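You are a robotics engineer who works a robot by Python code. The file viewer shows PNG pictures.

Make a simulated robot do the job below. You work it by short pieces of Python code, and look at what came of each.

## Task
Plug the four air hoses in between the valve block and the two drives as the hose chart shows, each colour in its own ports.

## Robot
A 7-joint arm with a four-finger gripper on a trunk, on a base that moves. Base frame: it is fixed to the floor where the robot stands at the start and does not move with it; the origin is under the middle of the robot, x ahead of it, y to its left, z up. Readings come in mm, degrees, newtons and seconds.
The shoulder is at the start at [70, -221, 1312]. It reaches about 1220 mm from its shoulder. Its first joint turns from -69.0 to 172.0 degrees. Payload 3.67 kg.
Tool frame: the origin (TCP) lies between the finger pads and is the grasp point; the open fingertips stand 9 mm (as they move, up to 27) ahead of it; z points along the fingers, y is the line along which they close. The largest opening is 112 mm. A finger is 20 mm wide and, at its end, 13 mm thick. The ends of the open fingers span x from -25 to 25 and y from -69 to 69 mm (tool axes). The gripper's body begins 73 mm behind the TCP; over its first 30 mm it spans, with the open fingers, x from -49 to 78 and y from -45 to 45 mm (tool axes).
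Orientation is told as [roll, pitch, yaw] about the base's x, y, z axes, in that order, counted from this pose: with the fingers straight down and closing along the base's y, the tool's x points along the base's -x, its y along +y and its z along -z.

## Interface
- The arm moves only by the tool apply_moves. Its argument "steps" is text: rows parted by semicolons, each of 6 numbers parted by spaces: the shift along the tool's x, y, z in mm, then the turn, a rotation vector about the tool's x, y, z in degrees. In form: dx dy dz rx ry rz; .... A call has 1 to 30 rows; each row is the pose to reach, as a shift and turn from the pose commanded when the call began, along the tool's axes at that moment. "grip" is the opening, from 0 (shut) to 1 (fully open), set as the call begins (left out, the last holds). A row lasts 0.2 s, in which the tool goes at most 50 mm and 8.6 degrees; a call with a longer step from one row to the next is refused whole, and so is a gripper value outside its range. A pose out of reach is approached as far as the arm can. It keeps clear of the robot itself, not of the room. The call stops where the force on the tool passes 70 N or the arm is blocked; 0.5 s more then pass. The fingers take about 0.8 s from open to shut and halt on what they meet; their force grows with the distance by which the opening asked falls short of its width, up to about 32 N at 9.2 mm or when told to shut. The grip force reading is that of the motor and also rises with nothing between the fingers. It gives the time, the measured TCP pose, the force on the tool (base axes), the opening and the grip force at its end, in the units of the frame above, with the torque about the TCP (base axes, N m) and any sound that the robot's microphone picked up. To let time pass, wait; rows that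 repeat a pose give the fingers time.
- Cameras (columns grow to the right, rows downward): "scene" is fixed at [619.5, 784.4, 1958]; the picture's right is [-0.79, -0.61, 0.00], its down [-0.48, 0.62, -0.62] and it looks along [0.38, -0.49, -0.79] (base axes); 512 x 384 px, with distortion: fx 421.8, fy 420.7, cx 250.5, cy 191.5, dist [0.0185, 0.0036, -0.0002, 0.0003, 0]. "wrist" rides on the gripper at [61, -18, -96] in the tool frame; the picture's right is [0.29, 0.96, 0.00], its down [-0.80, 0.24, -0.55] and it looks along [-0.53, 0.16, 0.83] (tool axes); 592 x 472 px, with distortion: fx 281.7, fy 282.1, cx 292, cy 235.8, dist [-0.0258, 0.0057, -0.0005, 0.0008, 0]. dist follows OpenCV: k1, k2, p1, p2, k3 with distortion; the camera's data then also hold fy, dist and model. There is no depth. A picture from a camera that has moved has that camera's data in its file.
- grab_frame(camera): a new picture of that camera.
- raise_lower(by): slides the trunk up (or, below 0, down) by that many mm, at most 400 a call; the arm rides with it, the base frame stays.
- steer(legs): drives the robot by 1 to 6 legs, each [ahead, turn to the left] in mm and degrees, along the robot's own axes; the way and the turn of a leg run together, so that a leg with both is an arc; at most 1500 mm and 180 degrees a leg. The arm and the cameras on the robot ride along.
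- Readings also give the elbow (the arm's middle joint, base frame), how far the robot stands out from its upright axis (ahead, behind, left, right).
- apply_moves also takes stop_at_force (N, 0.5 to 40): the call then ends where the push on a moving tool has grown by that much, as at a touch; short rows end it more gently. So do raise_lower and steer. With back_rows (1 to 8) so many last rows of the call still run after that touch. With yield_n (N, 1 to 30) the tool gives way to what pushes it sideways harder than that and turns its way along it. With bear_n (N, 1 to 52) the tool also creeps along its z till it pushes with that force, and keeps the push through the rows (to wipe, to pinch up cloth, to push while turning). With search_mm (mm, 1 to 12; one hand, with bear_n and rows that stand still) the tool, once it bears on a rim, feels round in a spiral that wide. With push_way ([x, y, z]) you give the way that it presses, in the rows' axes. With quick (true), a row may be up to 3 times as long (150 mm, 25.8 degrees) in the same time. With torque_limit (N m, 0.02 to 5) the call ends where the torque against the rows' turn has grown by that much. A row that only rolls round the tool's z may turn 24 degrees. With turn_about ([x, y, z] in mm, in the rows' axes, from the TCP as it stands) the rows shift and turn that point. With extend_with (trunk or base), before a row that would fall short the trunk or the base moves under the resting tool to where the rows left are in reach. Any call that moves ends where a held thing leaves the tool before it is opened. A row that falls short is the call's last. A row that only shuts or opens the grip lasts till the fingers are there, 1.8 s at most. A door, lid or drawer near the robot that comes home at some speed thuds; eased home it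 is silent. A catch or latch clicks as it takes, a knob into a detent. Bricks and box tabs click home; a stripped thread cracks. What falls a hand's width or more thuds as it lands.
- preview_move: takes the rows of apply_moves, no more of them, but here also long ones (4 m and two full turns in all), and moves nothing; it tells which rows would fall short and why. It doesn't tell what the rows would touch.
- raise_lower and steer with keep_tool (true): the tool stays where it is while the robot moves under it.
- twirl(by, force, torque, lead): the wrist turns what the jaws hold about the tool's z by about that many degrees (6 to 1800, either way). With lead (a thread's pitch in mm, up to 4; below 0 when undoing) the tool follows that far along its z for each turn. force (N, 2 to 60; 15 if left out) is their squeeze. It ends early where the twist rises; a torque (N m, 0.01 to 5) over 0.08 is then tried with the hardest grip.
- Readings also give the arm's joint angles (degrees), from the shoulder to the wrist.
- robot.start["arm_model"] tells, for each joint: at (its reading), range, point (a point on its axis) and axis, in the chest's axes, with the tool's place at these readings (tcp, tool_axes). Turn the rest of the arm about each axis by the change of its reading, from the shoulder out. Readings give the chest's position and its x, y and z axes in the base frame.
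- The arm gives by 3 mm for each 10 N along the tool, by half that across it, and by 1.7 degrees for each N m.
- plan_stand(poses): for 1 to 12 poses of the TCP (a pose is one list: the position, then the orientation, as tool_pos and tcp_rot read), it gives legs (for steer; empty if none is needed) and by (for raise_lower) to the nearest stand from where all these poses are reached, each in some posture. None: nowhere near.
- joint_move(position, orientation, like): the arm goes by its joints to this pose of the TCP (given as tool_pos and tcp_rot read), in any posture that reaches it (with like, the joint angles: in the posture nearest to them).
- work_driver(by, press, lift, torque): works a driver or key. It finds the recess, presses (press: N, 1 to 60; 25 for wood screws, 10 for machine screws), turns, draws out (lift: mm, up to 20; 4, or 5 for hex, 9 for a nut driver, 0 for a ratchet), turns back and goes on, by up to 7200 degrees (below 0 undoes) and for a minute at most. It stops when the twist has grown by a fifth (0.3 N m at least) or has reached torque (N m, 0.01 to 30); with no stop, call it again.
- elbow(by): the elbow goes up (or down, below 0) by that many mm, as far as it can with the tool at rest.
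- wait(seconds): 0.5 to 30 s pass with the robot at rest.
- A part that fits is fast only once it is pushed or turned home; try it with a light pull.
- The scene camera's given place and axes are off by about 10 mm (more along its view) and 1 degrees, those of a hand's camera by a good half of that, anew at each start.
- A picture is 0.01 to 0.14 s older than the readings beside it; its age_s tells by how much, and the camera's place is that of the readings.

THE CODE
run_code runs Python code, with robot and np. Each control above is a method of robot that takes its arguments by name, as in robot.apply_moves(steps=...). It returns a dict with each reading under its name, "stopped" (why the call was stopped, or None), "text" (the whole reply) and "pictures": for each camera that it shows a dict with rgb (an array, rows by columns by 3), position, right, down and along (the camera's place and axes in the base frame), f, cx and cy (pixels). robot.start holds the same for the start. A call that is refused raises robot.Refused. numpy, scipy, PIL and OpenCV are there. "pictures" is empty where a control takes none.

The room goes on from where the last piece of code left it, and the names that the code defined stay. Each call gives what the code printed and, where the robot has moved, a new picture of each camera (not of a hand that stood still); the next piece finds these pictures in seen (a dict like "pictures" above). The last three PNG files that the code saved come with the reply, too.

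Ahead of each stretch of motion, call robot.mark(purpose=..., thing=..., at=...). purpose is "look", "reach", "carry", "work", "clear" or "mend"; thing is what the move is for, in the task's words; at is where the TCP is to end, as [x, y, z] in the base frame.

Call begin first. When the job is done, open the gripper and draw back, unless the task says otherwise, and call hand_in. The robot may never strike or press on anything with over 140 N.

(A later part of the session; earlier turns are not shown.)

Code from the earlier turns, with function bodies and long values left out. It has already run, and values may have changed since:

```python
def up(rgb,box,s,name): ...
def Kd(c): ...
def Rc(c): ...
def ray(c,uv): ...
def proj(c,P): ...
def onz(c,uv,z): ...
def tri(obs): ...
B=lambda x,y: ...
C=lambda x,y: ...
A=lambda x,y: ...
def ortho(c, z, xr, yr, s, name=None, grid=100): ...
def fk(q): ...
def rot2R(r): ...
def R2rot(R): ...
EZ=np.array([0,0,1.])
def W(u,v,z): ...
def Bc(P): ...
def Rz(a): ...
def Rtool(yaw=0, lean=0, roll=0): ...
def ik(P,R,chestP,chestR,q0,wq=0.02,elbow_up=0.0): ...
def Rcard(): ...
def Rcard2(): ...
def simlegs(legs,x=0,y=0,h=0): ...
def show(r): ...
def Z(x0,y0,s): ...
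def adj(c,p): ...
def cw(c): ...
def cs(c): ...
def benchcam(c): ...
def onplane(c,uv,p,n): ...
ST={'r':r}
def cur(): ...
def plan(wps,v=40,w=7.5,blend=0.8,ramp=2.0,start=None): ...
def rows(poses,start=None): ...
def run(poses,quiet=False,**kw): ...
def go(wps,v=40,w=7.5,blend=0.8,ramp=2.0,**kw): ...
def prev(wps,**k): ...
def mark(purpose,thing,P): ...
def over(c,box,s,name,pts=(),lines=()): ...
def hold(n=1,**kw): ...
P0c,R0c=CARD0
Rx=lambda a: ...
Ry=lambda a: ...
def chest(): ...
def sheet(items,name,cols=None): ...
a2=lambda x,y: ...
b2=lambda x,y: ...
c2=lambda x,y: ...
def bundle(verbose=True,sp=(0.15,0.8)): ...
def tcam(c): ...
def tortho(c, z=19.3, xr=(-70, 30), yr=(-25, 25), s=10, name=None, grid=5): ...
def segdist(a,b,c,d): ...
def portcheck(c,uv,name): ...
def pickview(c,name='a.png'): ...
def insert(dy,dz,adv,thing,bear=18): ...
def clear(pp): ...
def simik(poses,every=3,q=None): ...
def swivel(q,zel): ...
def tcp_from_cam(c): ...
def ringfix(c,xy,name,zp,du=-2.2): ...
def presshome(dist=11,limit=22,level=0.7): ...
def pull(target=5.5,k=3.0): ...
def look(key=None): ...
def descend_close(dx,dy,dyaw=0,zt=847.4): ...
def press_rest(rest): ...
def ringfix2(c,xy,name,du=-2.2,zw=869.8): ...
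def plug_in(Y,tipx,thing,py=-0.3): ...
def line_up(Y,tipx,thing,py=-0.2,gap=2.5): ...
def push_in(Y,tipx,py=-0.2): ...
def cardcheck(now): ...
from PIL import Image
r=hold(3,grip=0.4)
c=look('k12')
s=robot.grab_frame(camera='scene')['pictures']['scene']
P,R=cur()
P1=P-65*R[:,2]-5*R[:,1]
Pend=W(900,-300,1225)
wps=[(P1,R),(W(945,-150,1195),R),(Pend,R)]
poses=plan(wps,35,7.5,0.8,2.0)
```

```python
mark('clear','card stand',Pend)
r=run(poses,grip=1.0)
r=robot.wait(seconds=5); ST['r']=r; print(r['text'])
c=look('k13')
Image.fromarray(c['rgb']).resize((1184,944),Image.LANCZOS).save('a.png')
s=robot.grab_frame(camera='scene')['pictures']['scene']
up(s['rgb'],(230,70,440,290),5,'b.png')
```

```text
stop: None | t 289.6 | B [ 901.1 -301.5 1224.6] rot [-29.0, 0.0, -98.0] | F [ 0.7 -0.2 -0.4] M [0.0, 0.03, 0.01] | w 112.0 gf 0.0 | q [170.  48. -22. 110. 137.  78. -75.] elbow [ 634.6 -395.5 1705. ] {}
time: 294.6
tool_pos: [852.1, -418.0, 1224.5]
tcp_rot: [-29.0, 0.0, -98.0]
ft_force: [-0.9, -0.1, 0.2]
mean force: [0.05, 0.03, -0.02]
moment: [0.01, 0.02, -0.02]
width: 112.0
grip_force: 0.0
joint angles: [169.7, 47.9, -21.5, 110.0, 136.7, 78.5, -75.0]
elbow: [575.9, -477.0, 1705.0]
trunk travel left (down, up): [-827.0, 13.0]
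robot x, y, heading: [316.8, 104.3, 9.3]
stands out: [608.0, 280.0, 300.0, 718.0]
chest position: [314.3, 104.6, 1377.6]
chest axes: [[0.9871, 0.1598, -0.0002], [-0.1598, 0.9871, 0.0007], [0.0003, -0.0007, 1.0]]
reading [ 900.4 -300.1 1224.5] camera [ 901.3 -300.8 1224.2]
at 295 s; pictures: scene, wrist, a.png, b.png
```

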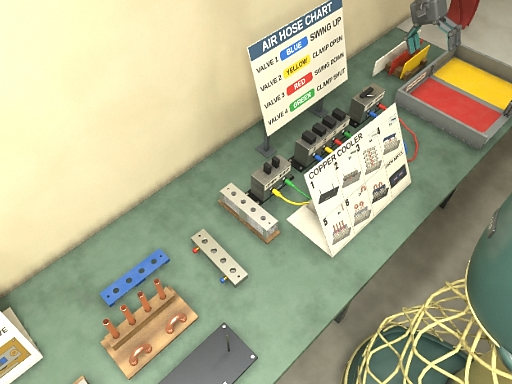

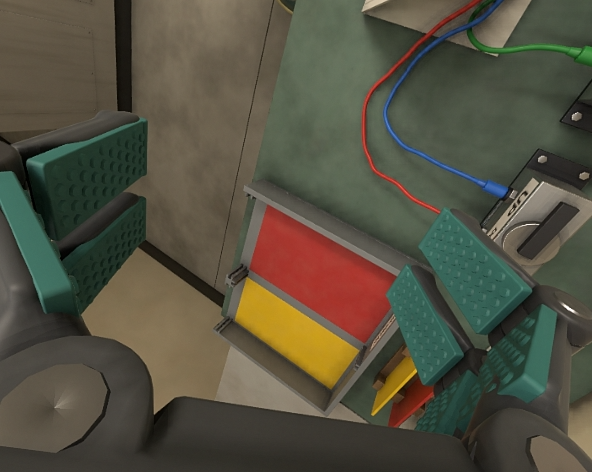

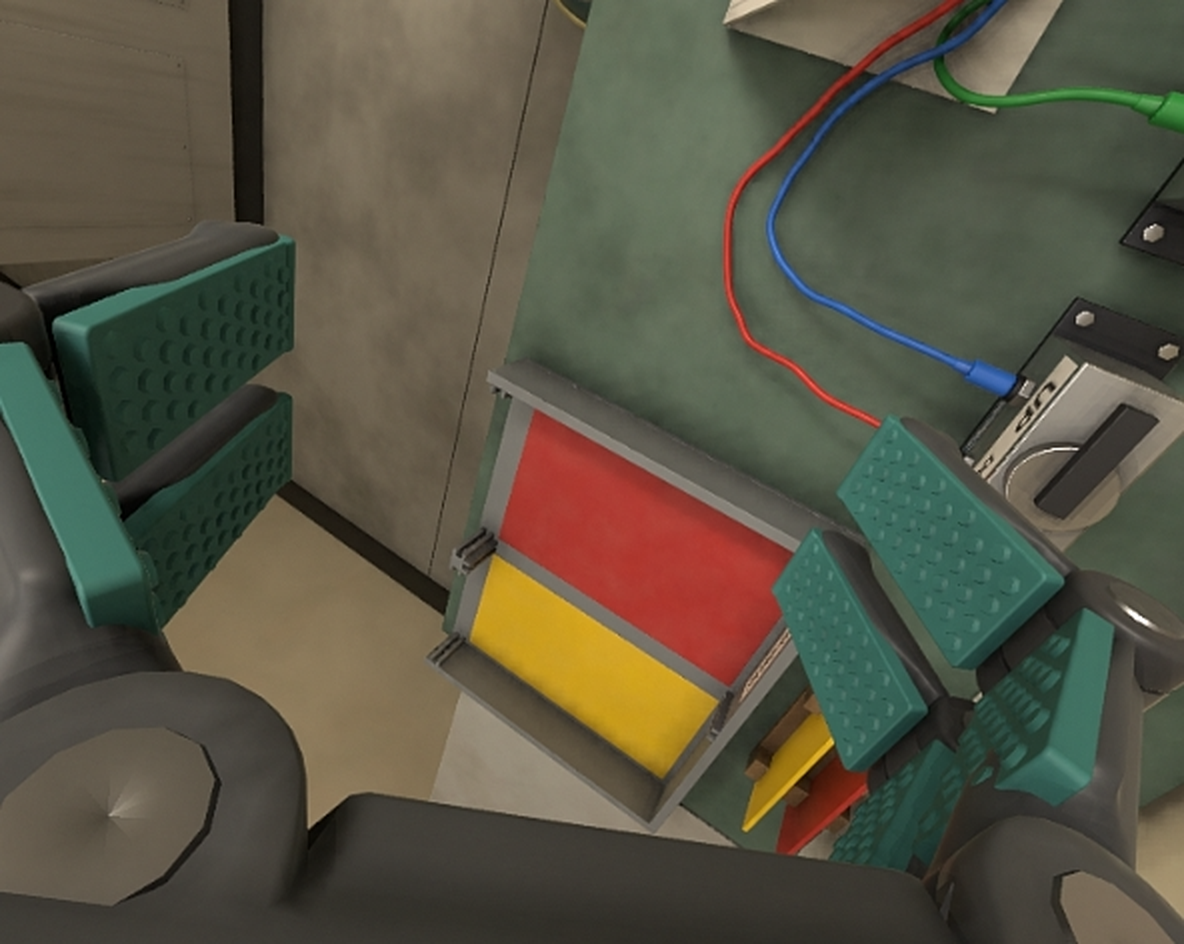

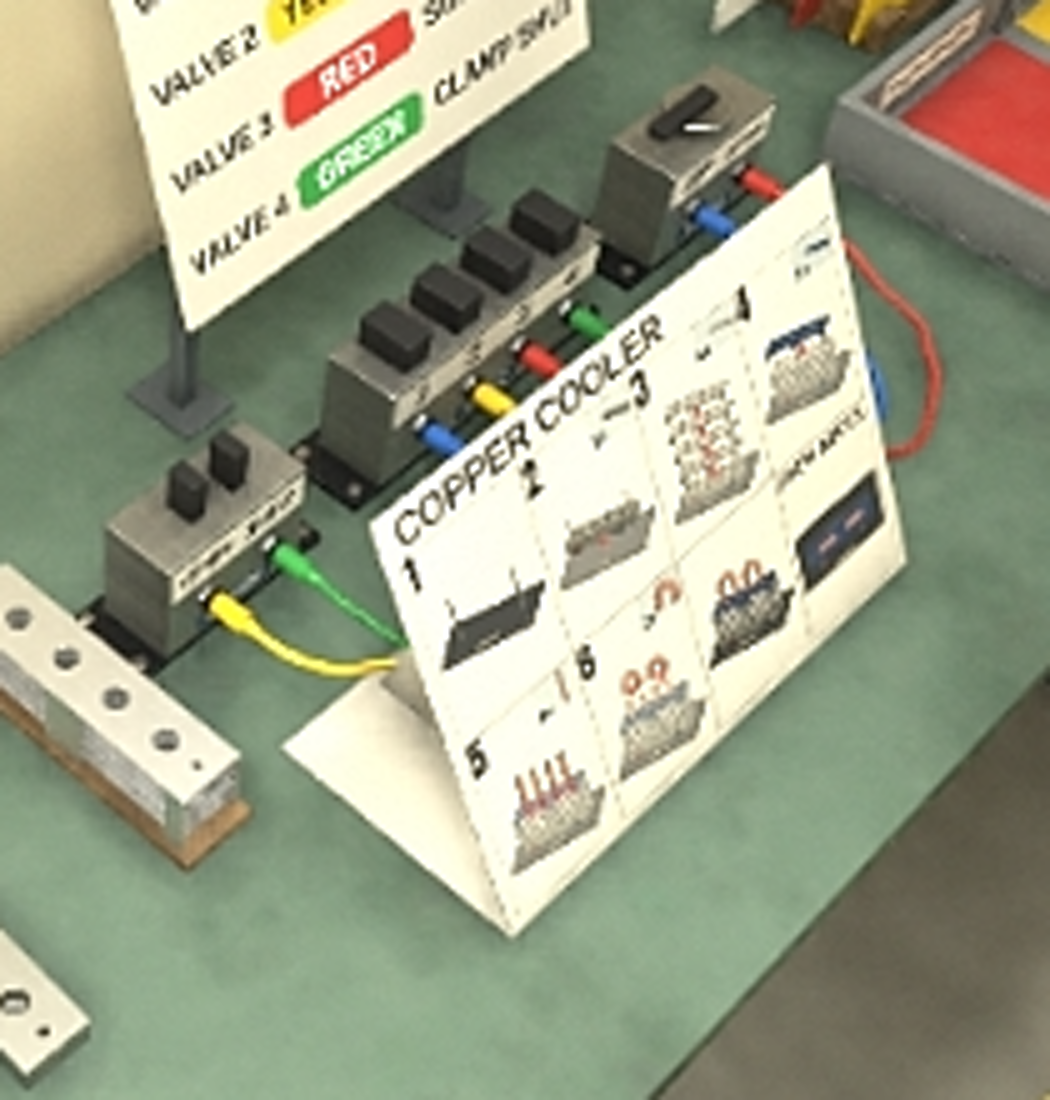

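```python
cardcheck(dict(FL=(513,939),FR=(908,560),RL=(281,748),TL=(367,522),TR=(828,161)))
s0=robot.start['pictures']['scene']['rgb']
a=Image.fromarray(s0).resize((1024,768),Image.LANCZOS); b=Image.fromarray(s['rgb']).resize((1024,768),Image.LANCZOS)
o=Image.new('RGB',(1024,1536)); o.paste(a,(0,0)); o.paste(b,(0,768)); o.save('a.png')
d=np.abs(s0.astype(float)-s['rgb'].astype(float)).mean(2)
Image.fromarray(np.clip(d*3,0,255).astype(np.uint8)).resize((1024,768)).save('b.png')
```

```text
FL [764.2 249.7 821. ] [-29.4   0.2   0. ] 29.4
FR [ 754.6 -174.9  821. ] [-33.   -5.9   0. ] 33.5
RL [957.6 245.9 821. ] [-24.1  -6.4   0. ] 25.0
TL [ 920.1  242.6 1083. ] [-24.3  -2.4   0. ] 24.4
TR [ 906.5 -181.  1083. ] [-33.2 -12.    0. ] 35.3
at 295 s; pictures: a.png, b.png
```

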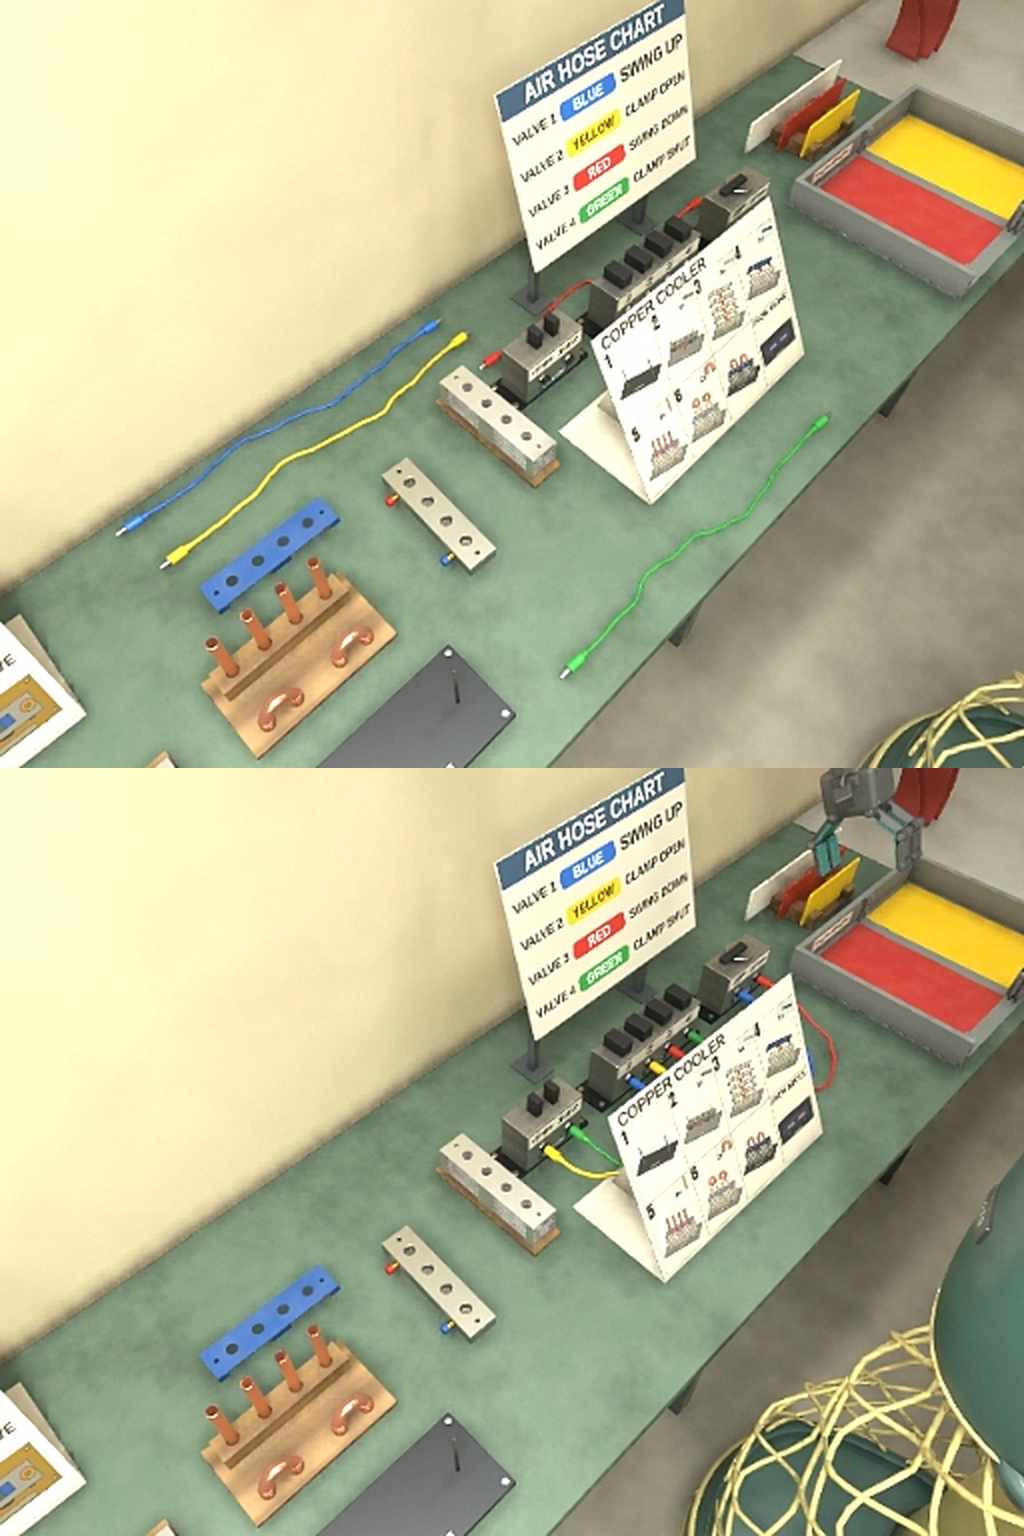

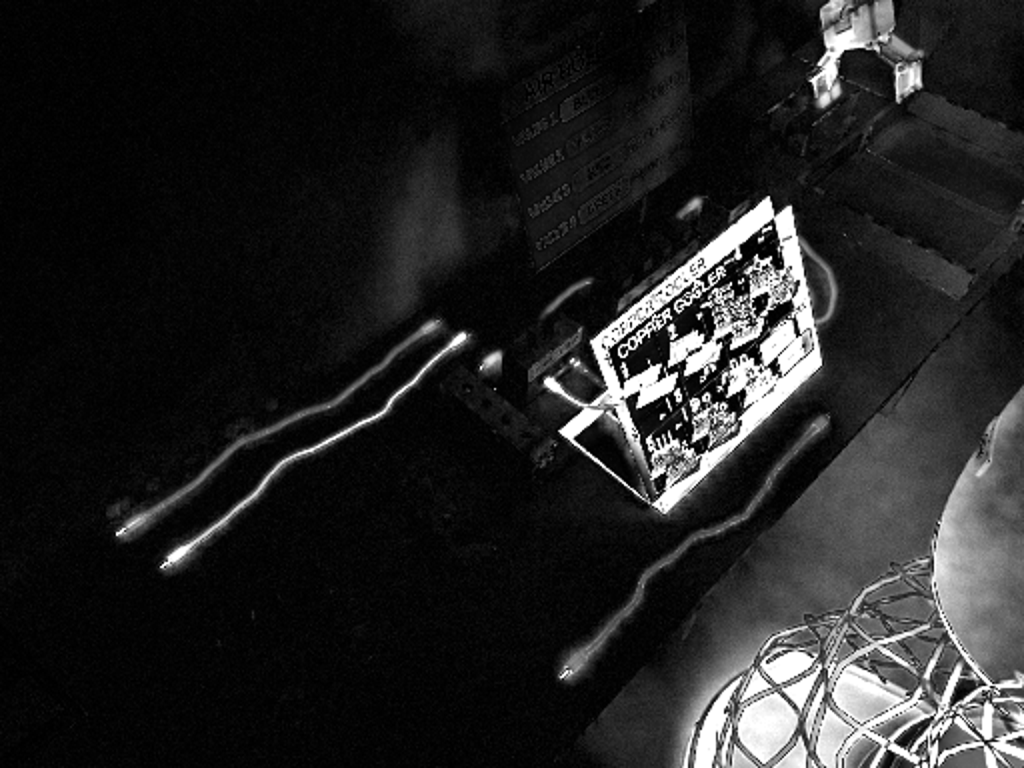

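Request:
hand_in()

```text
Handed in.
```

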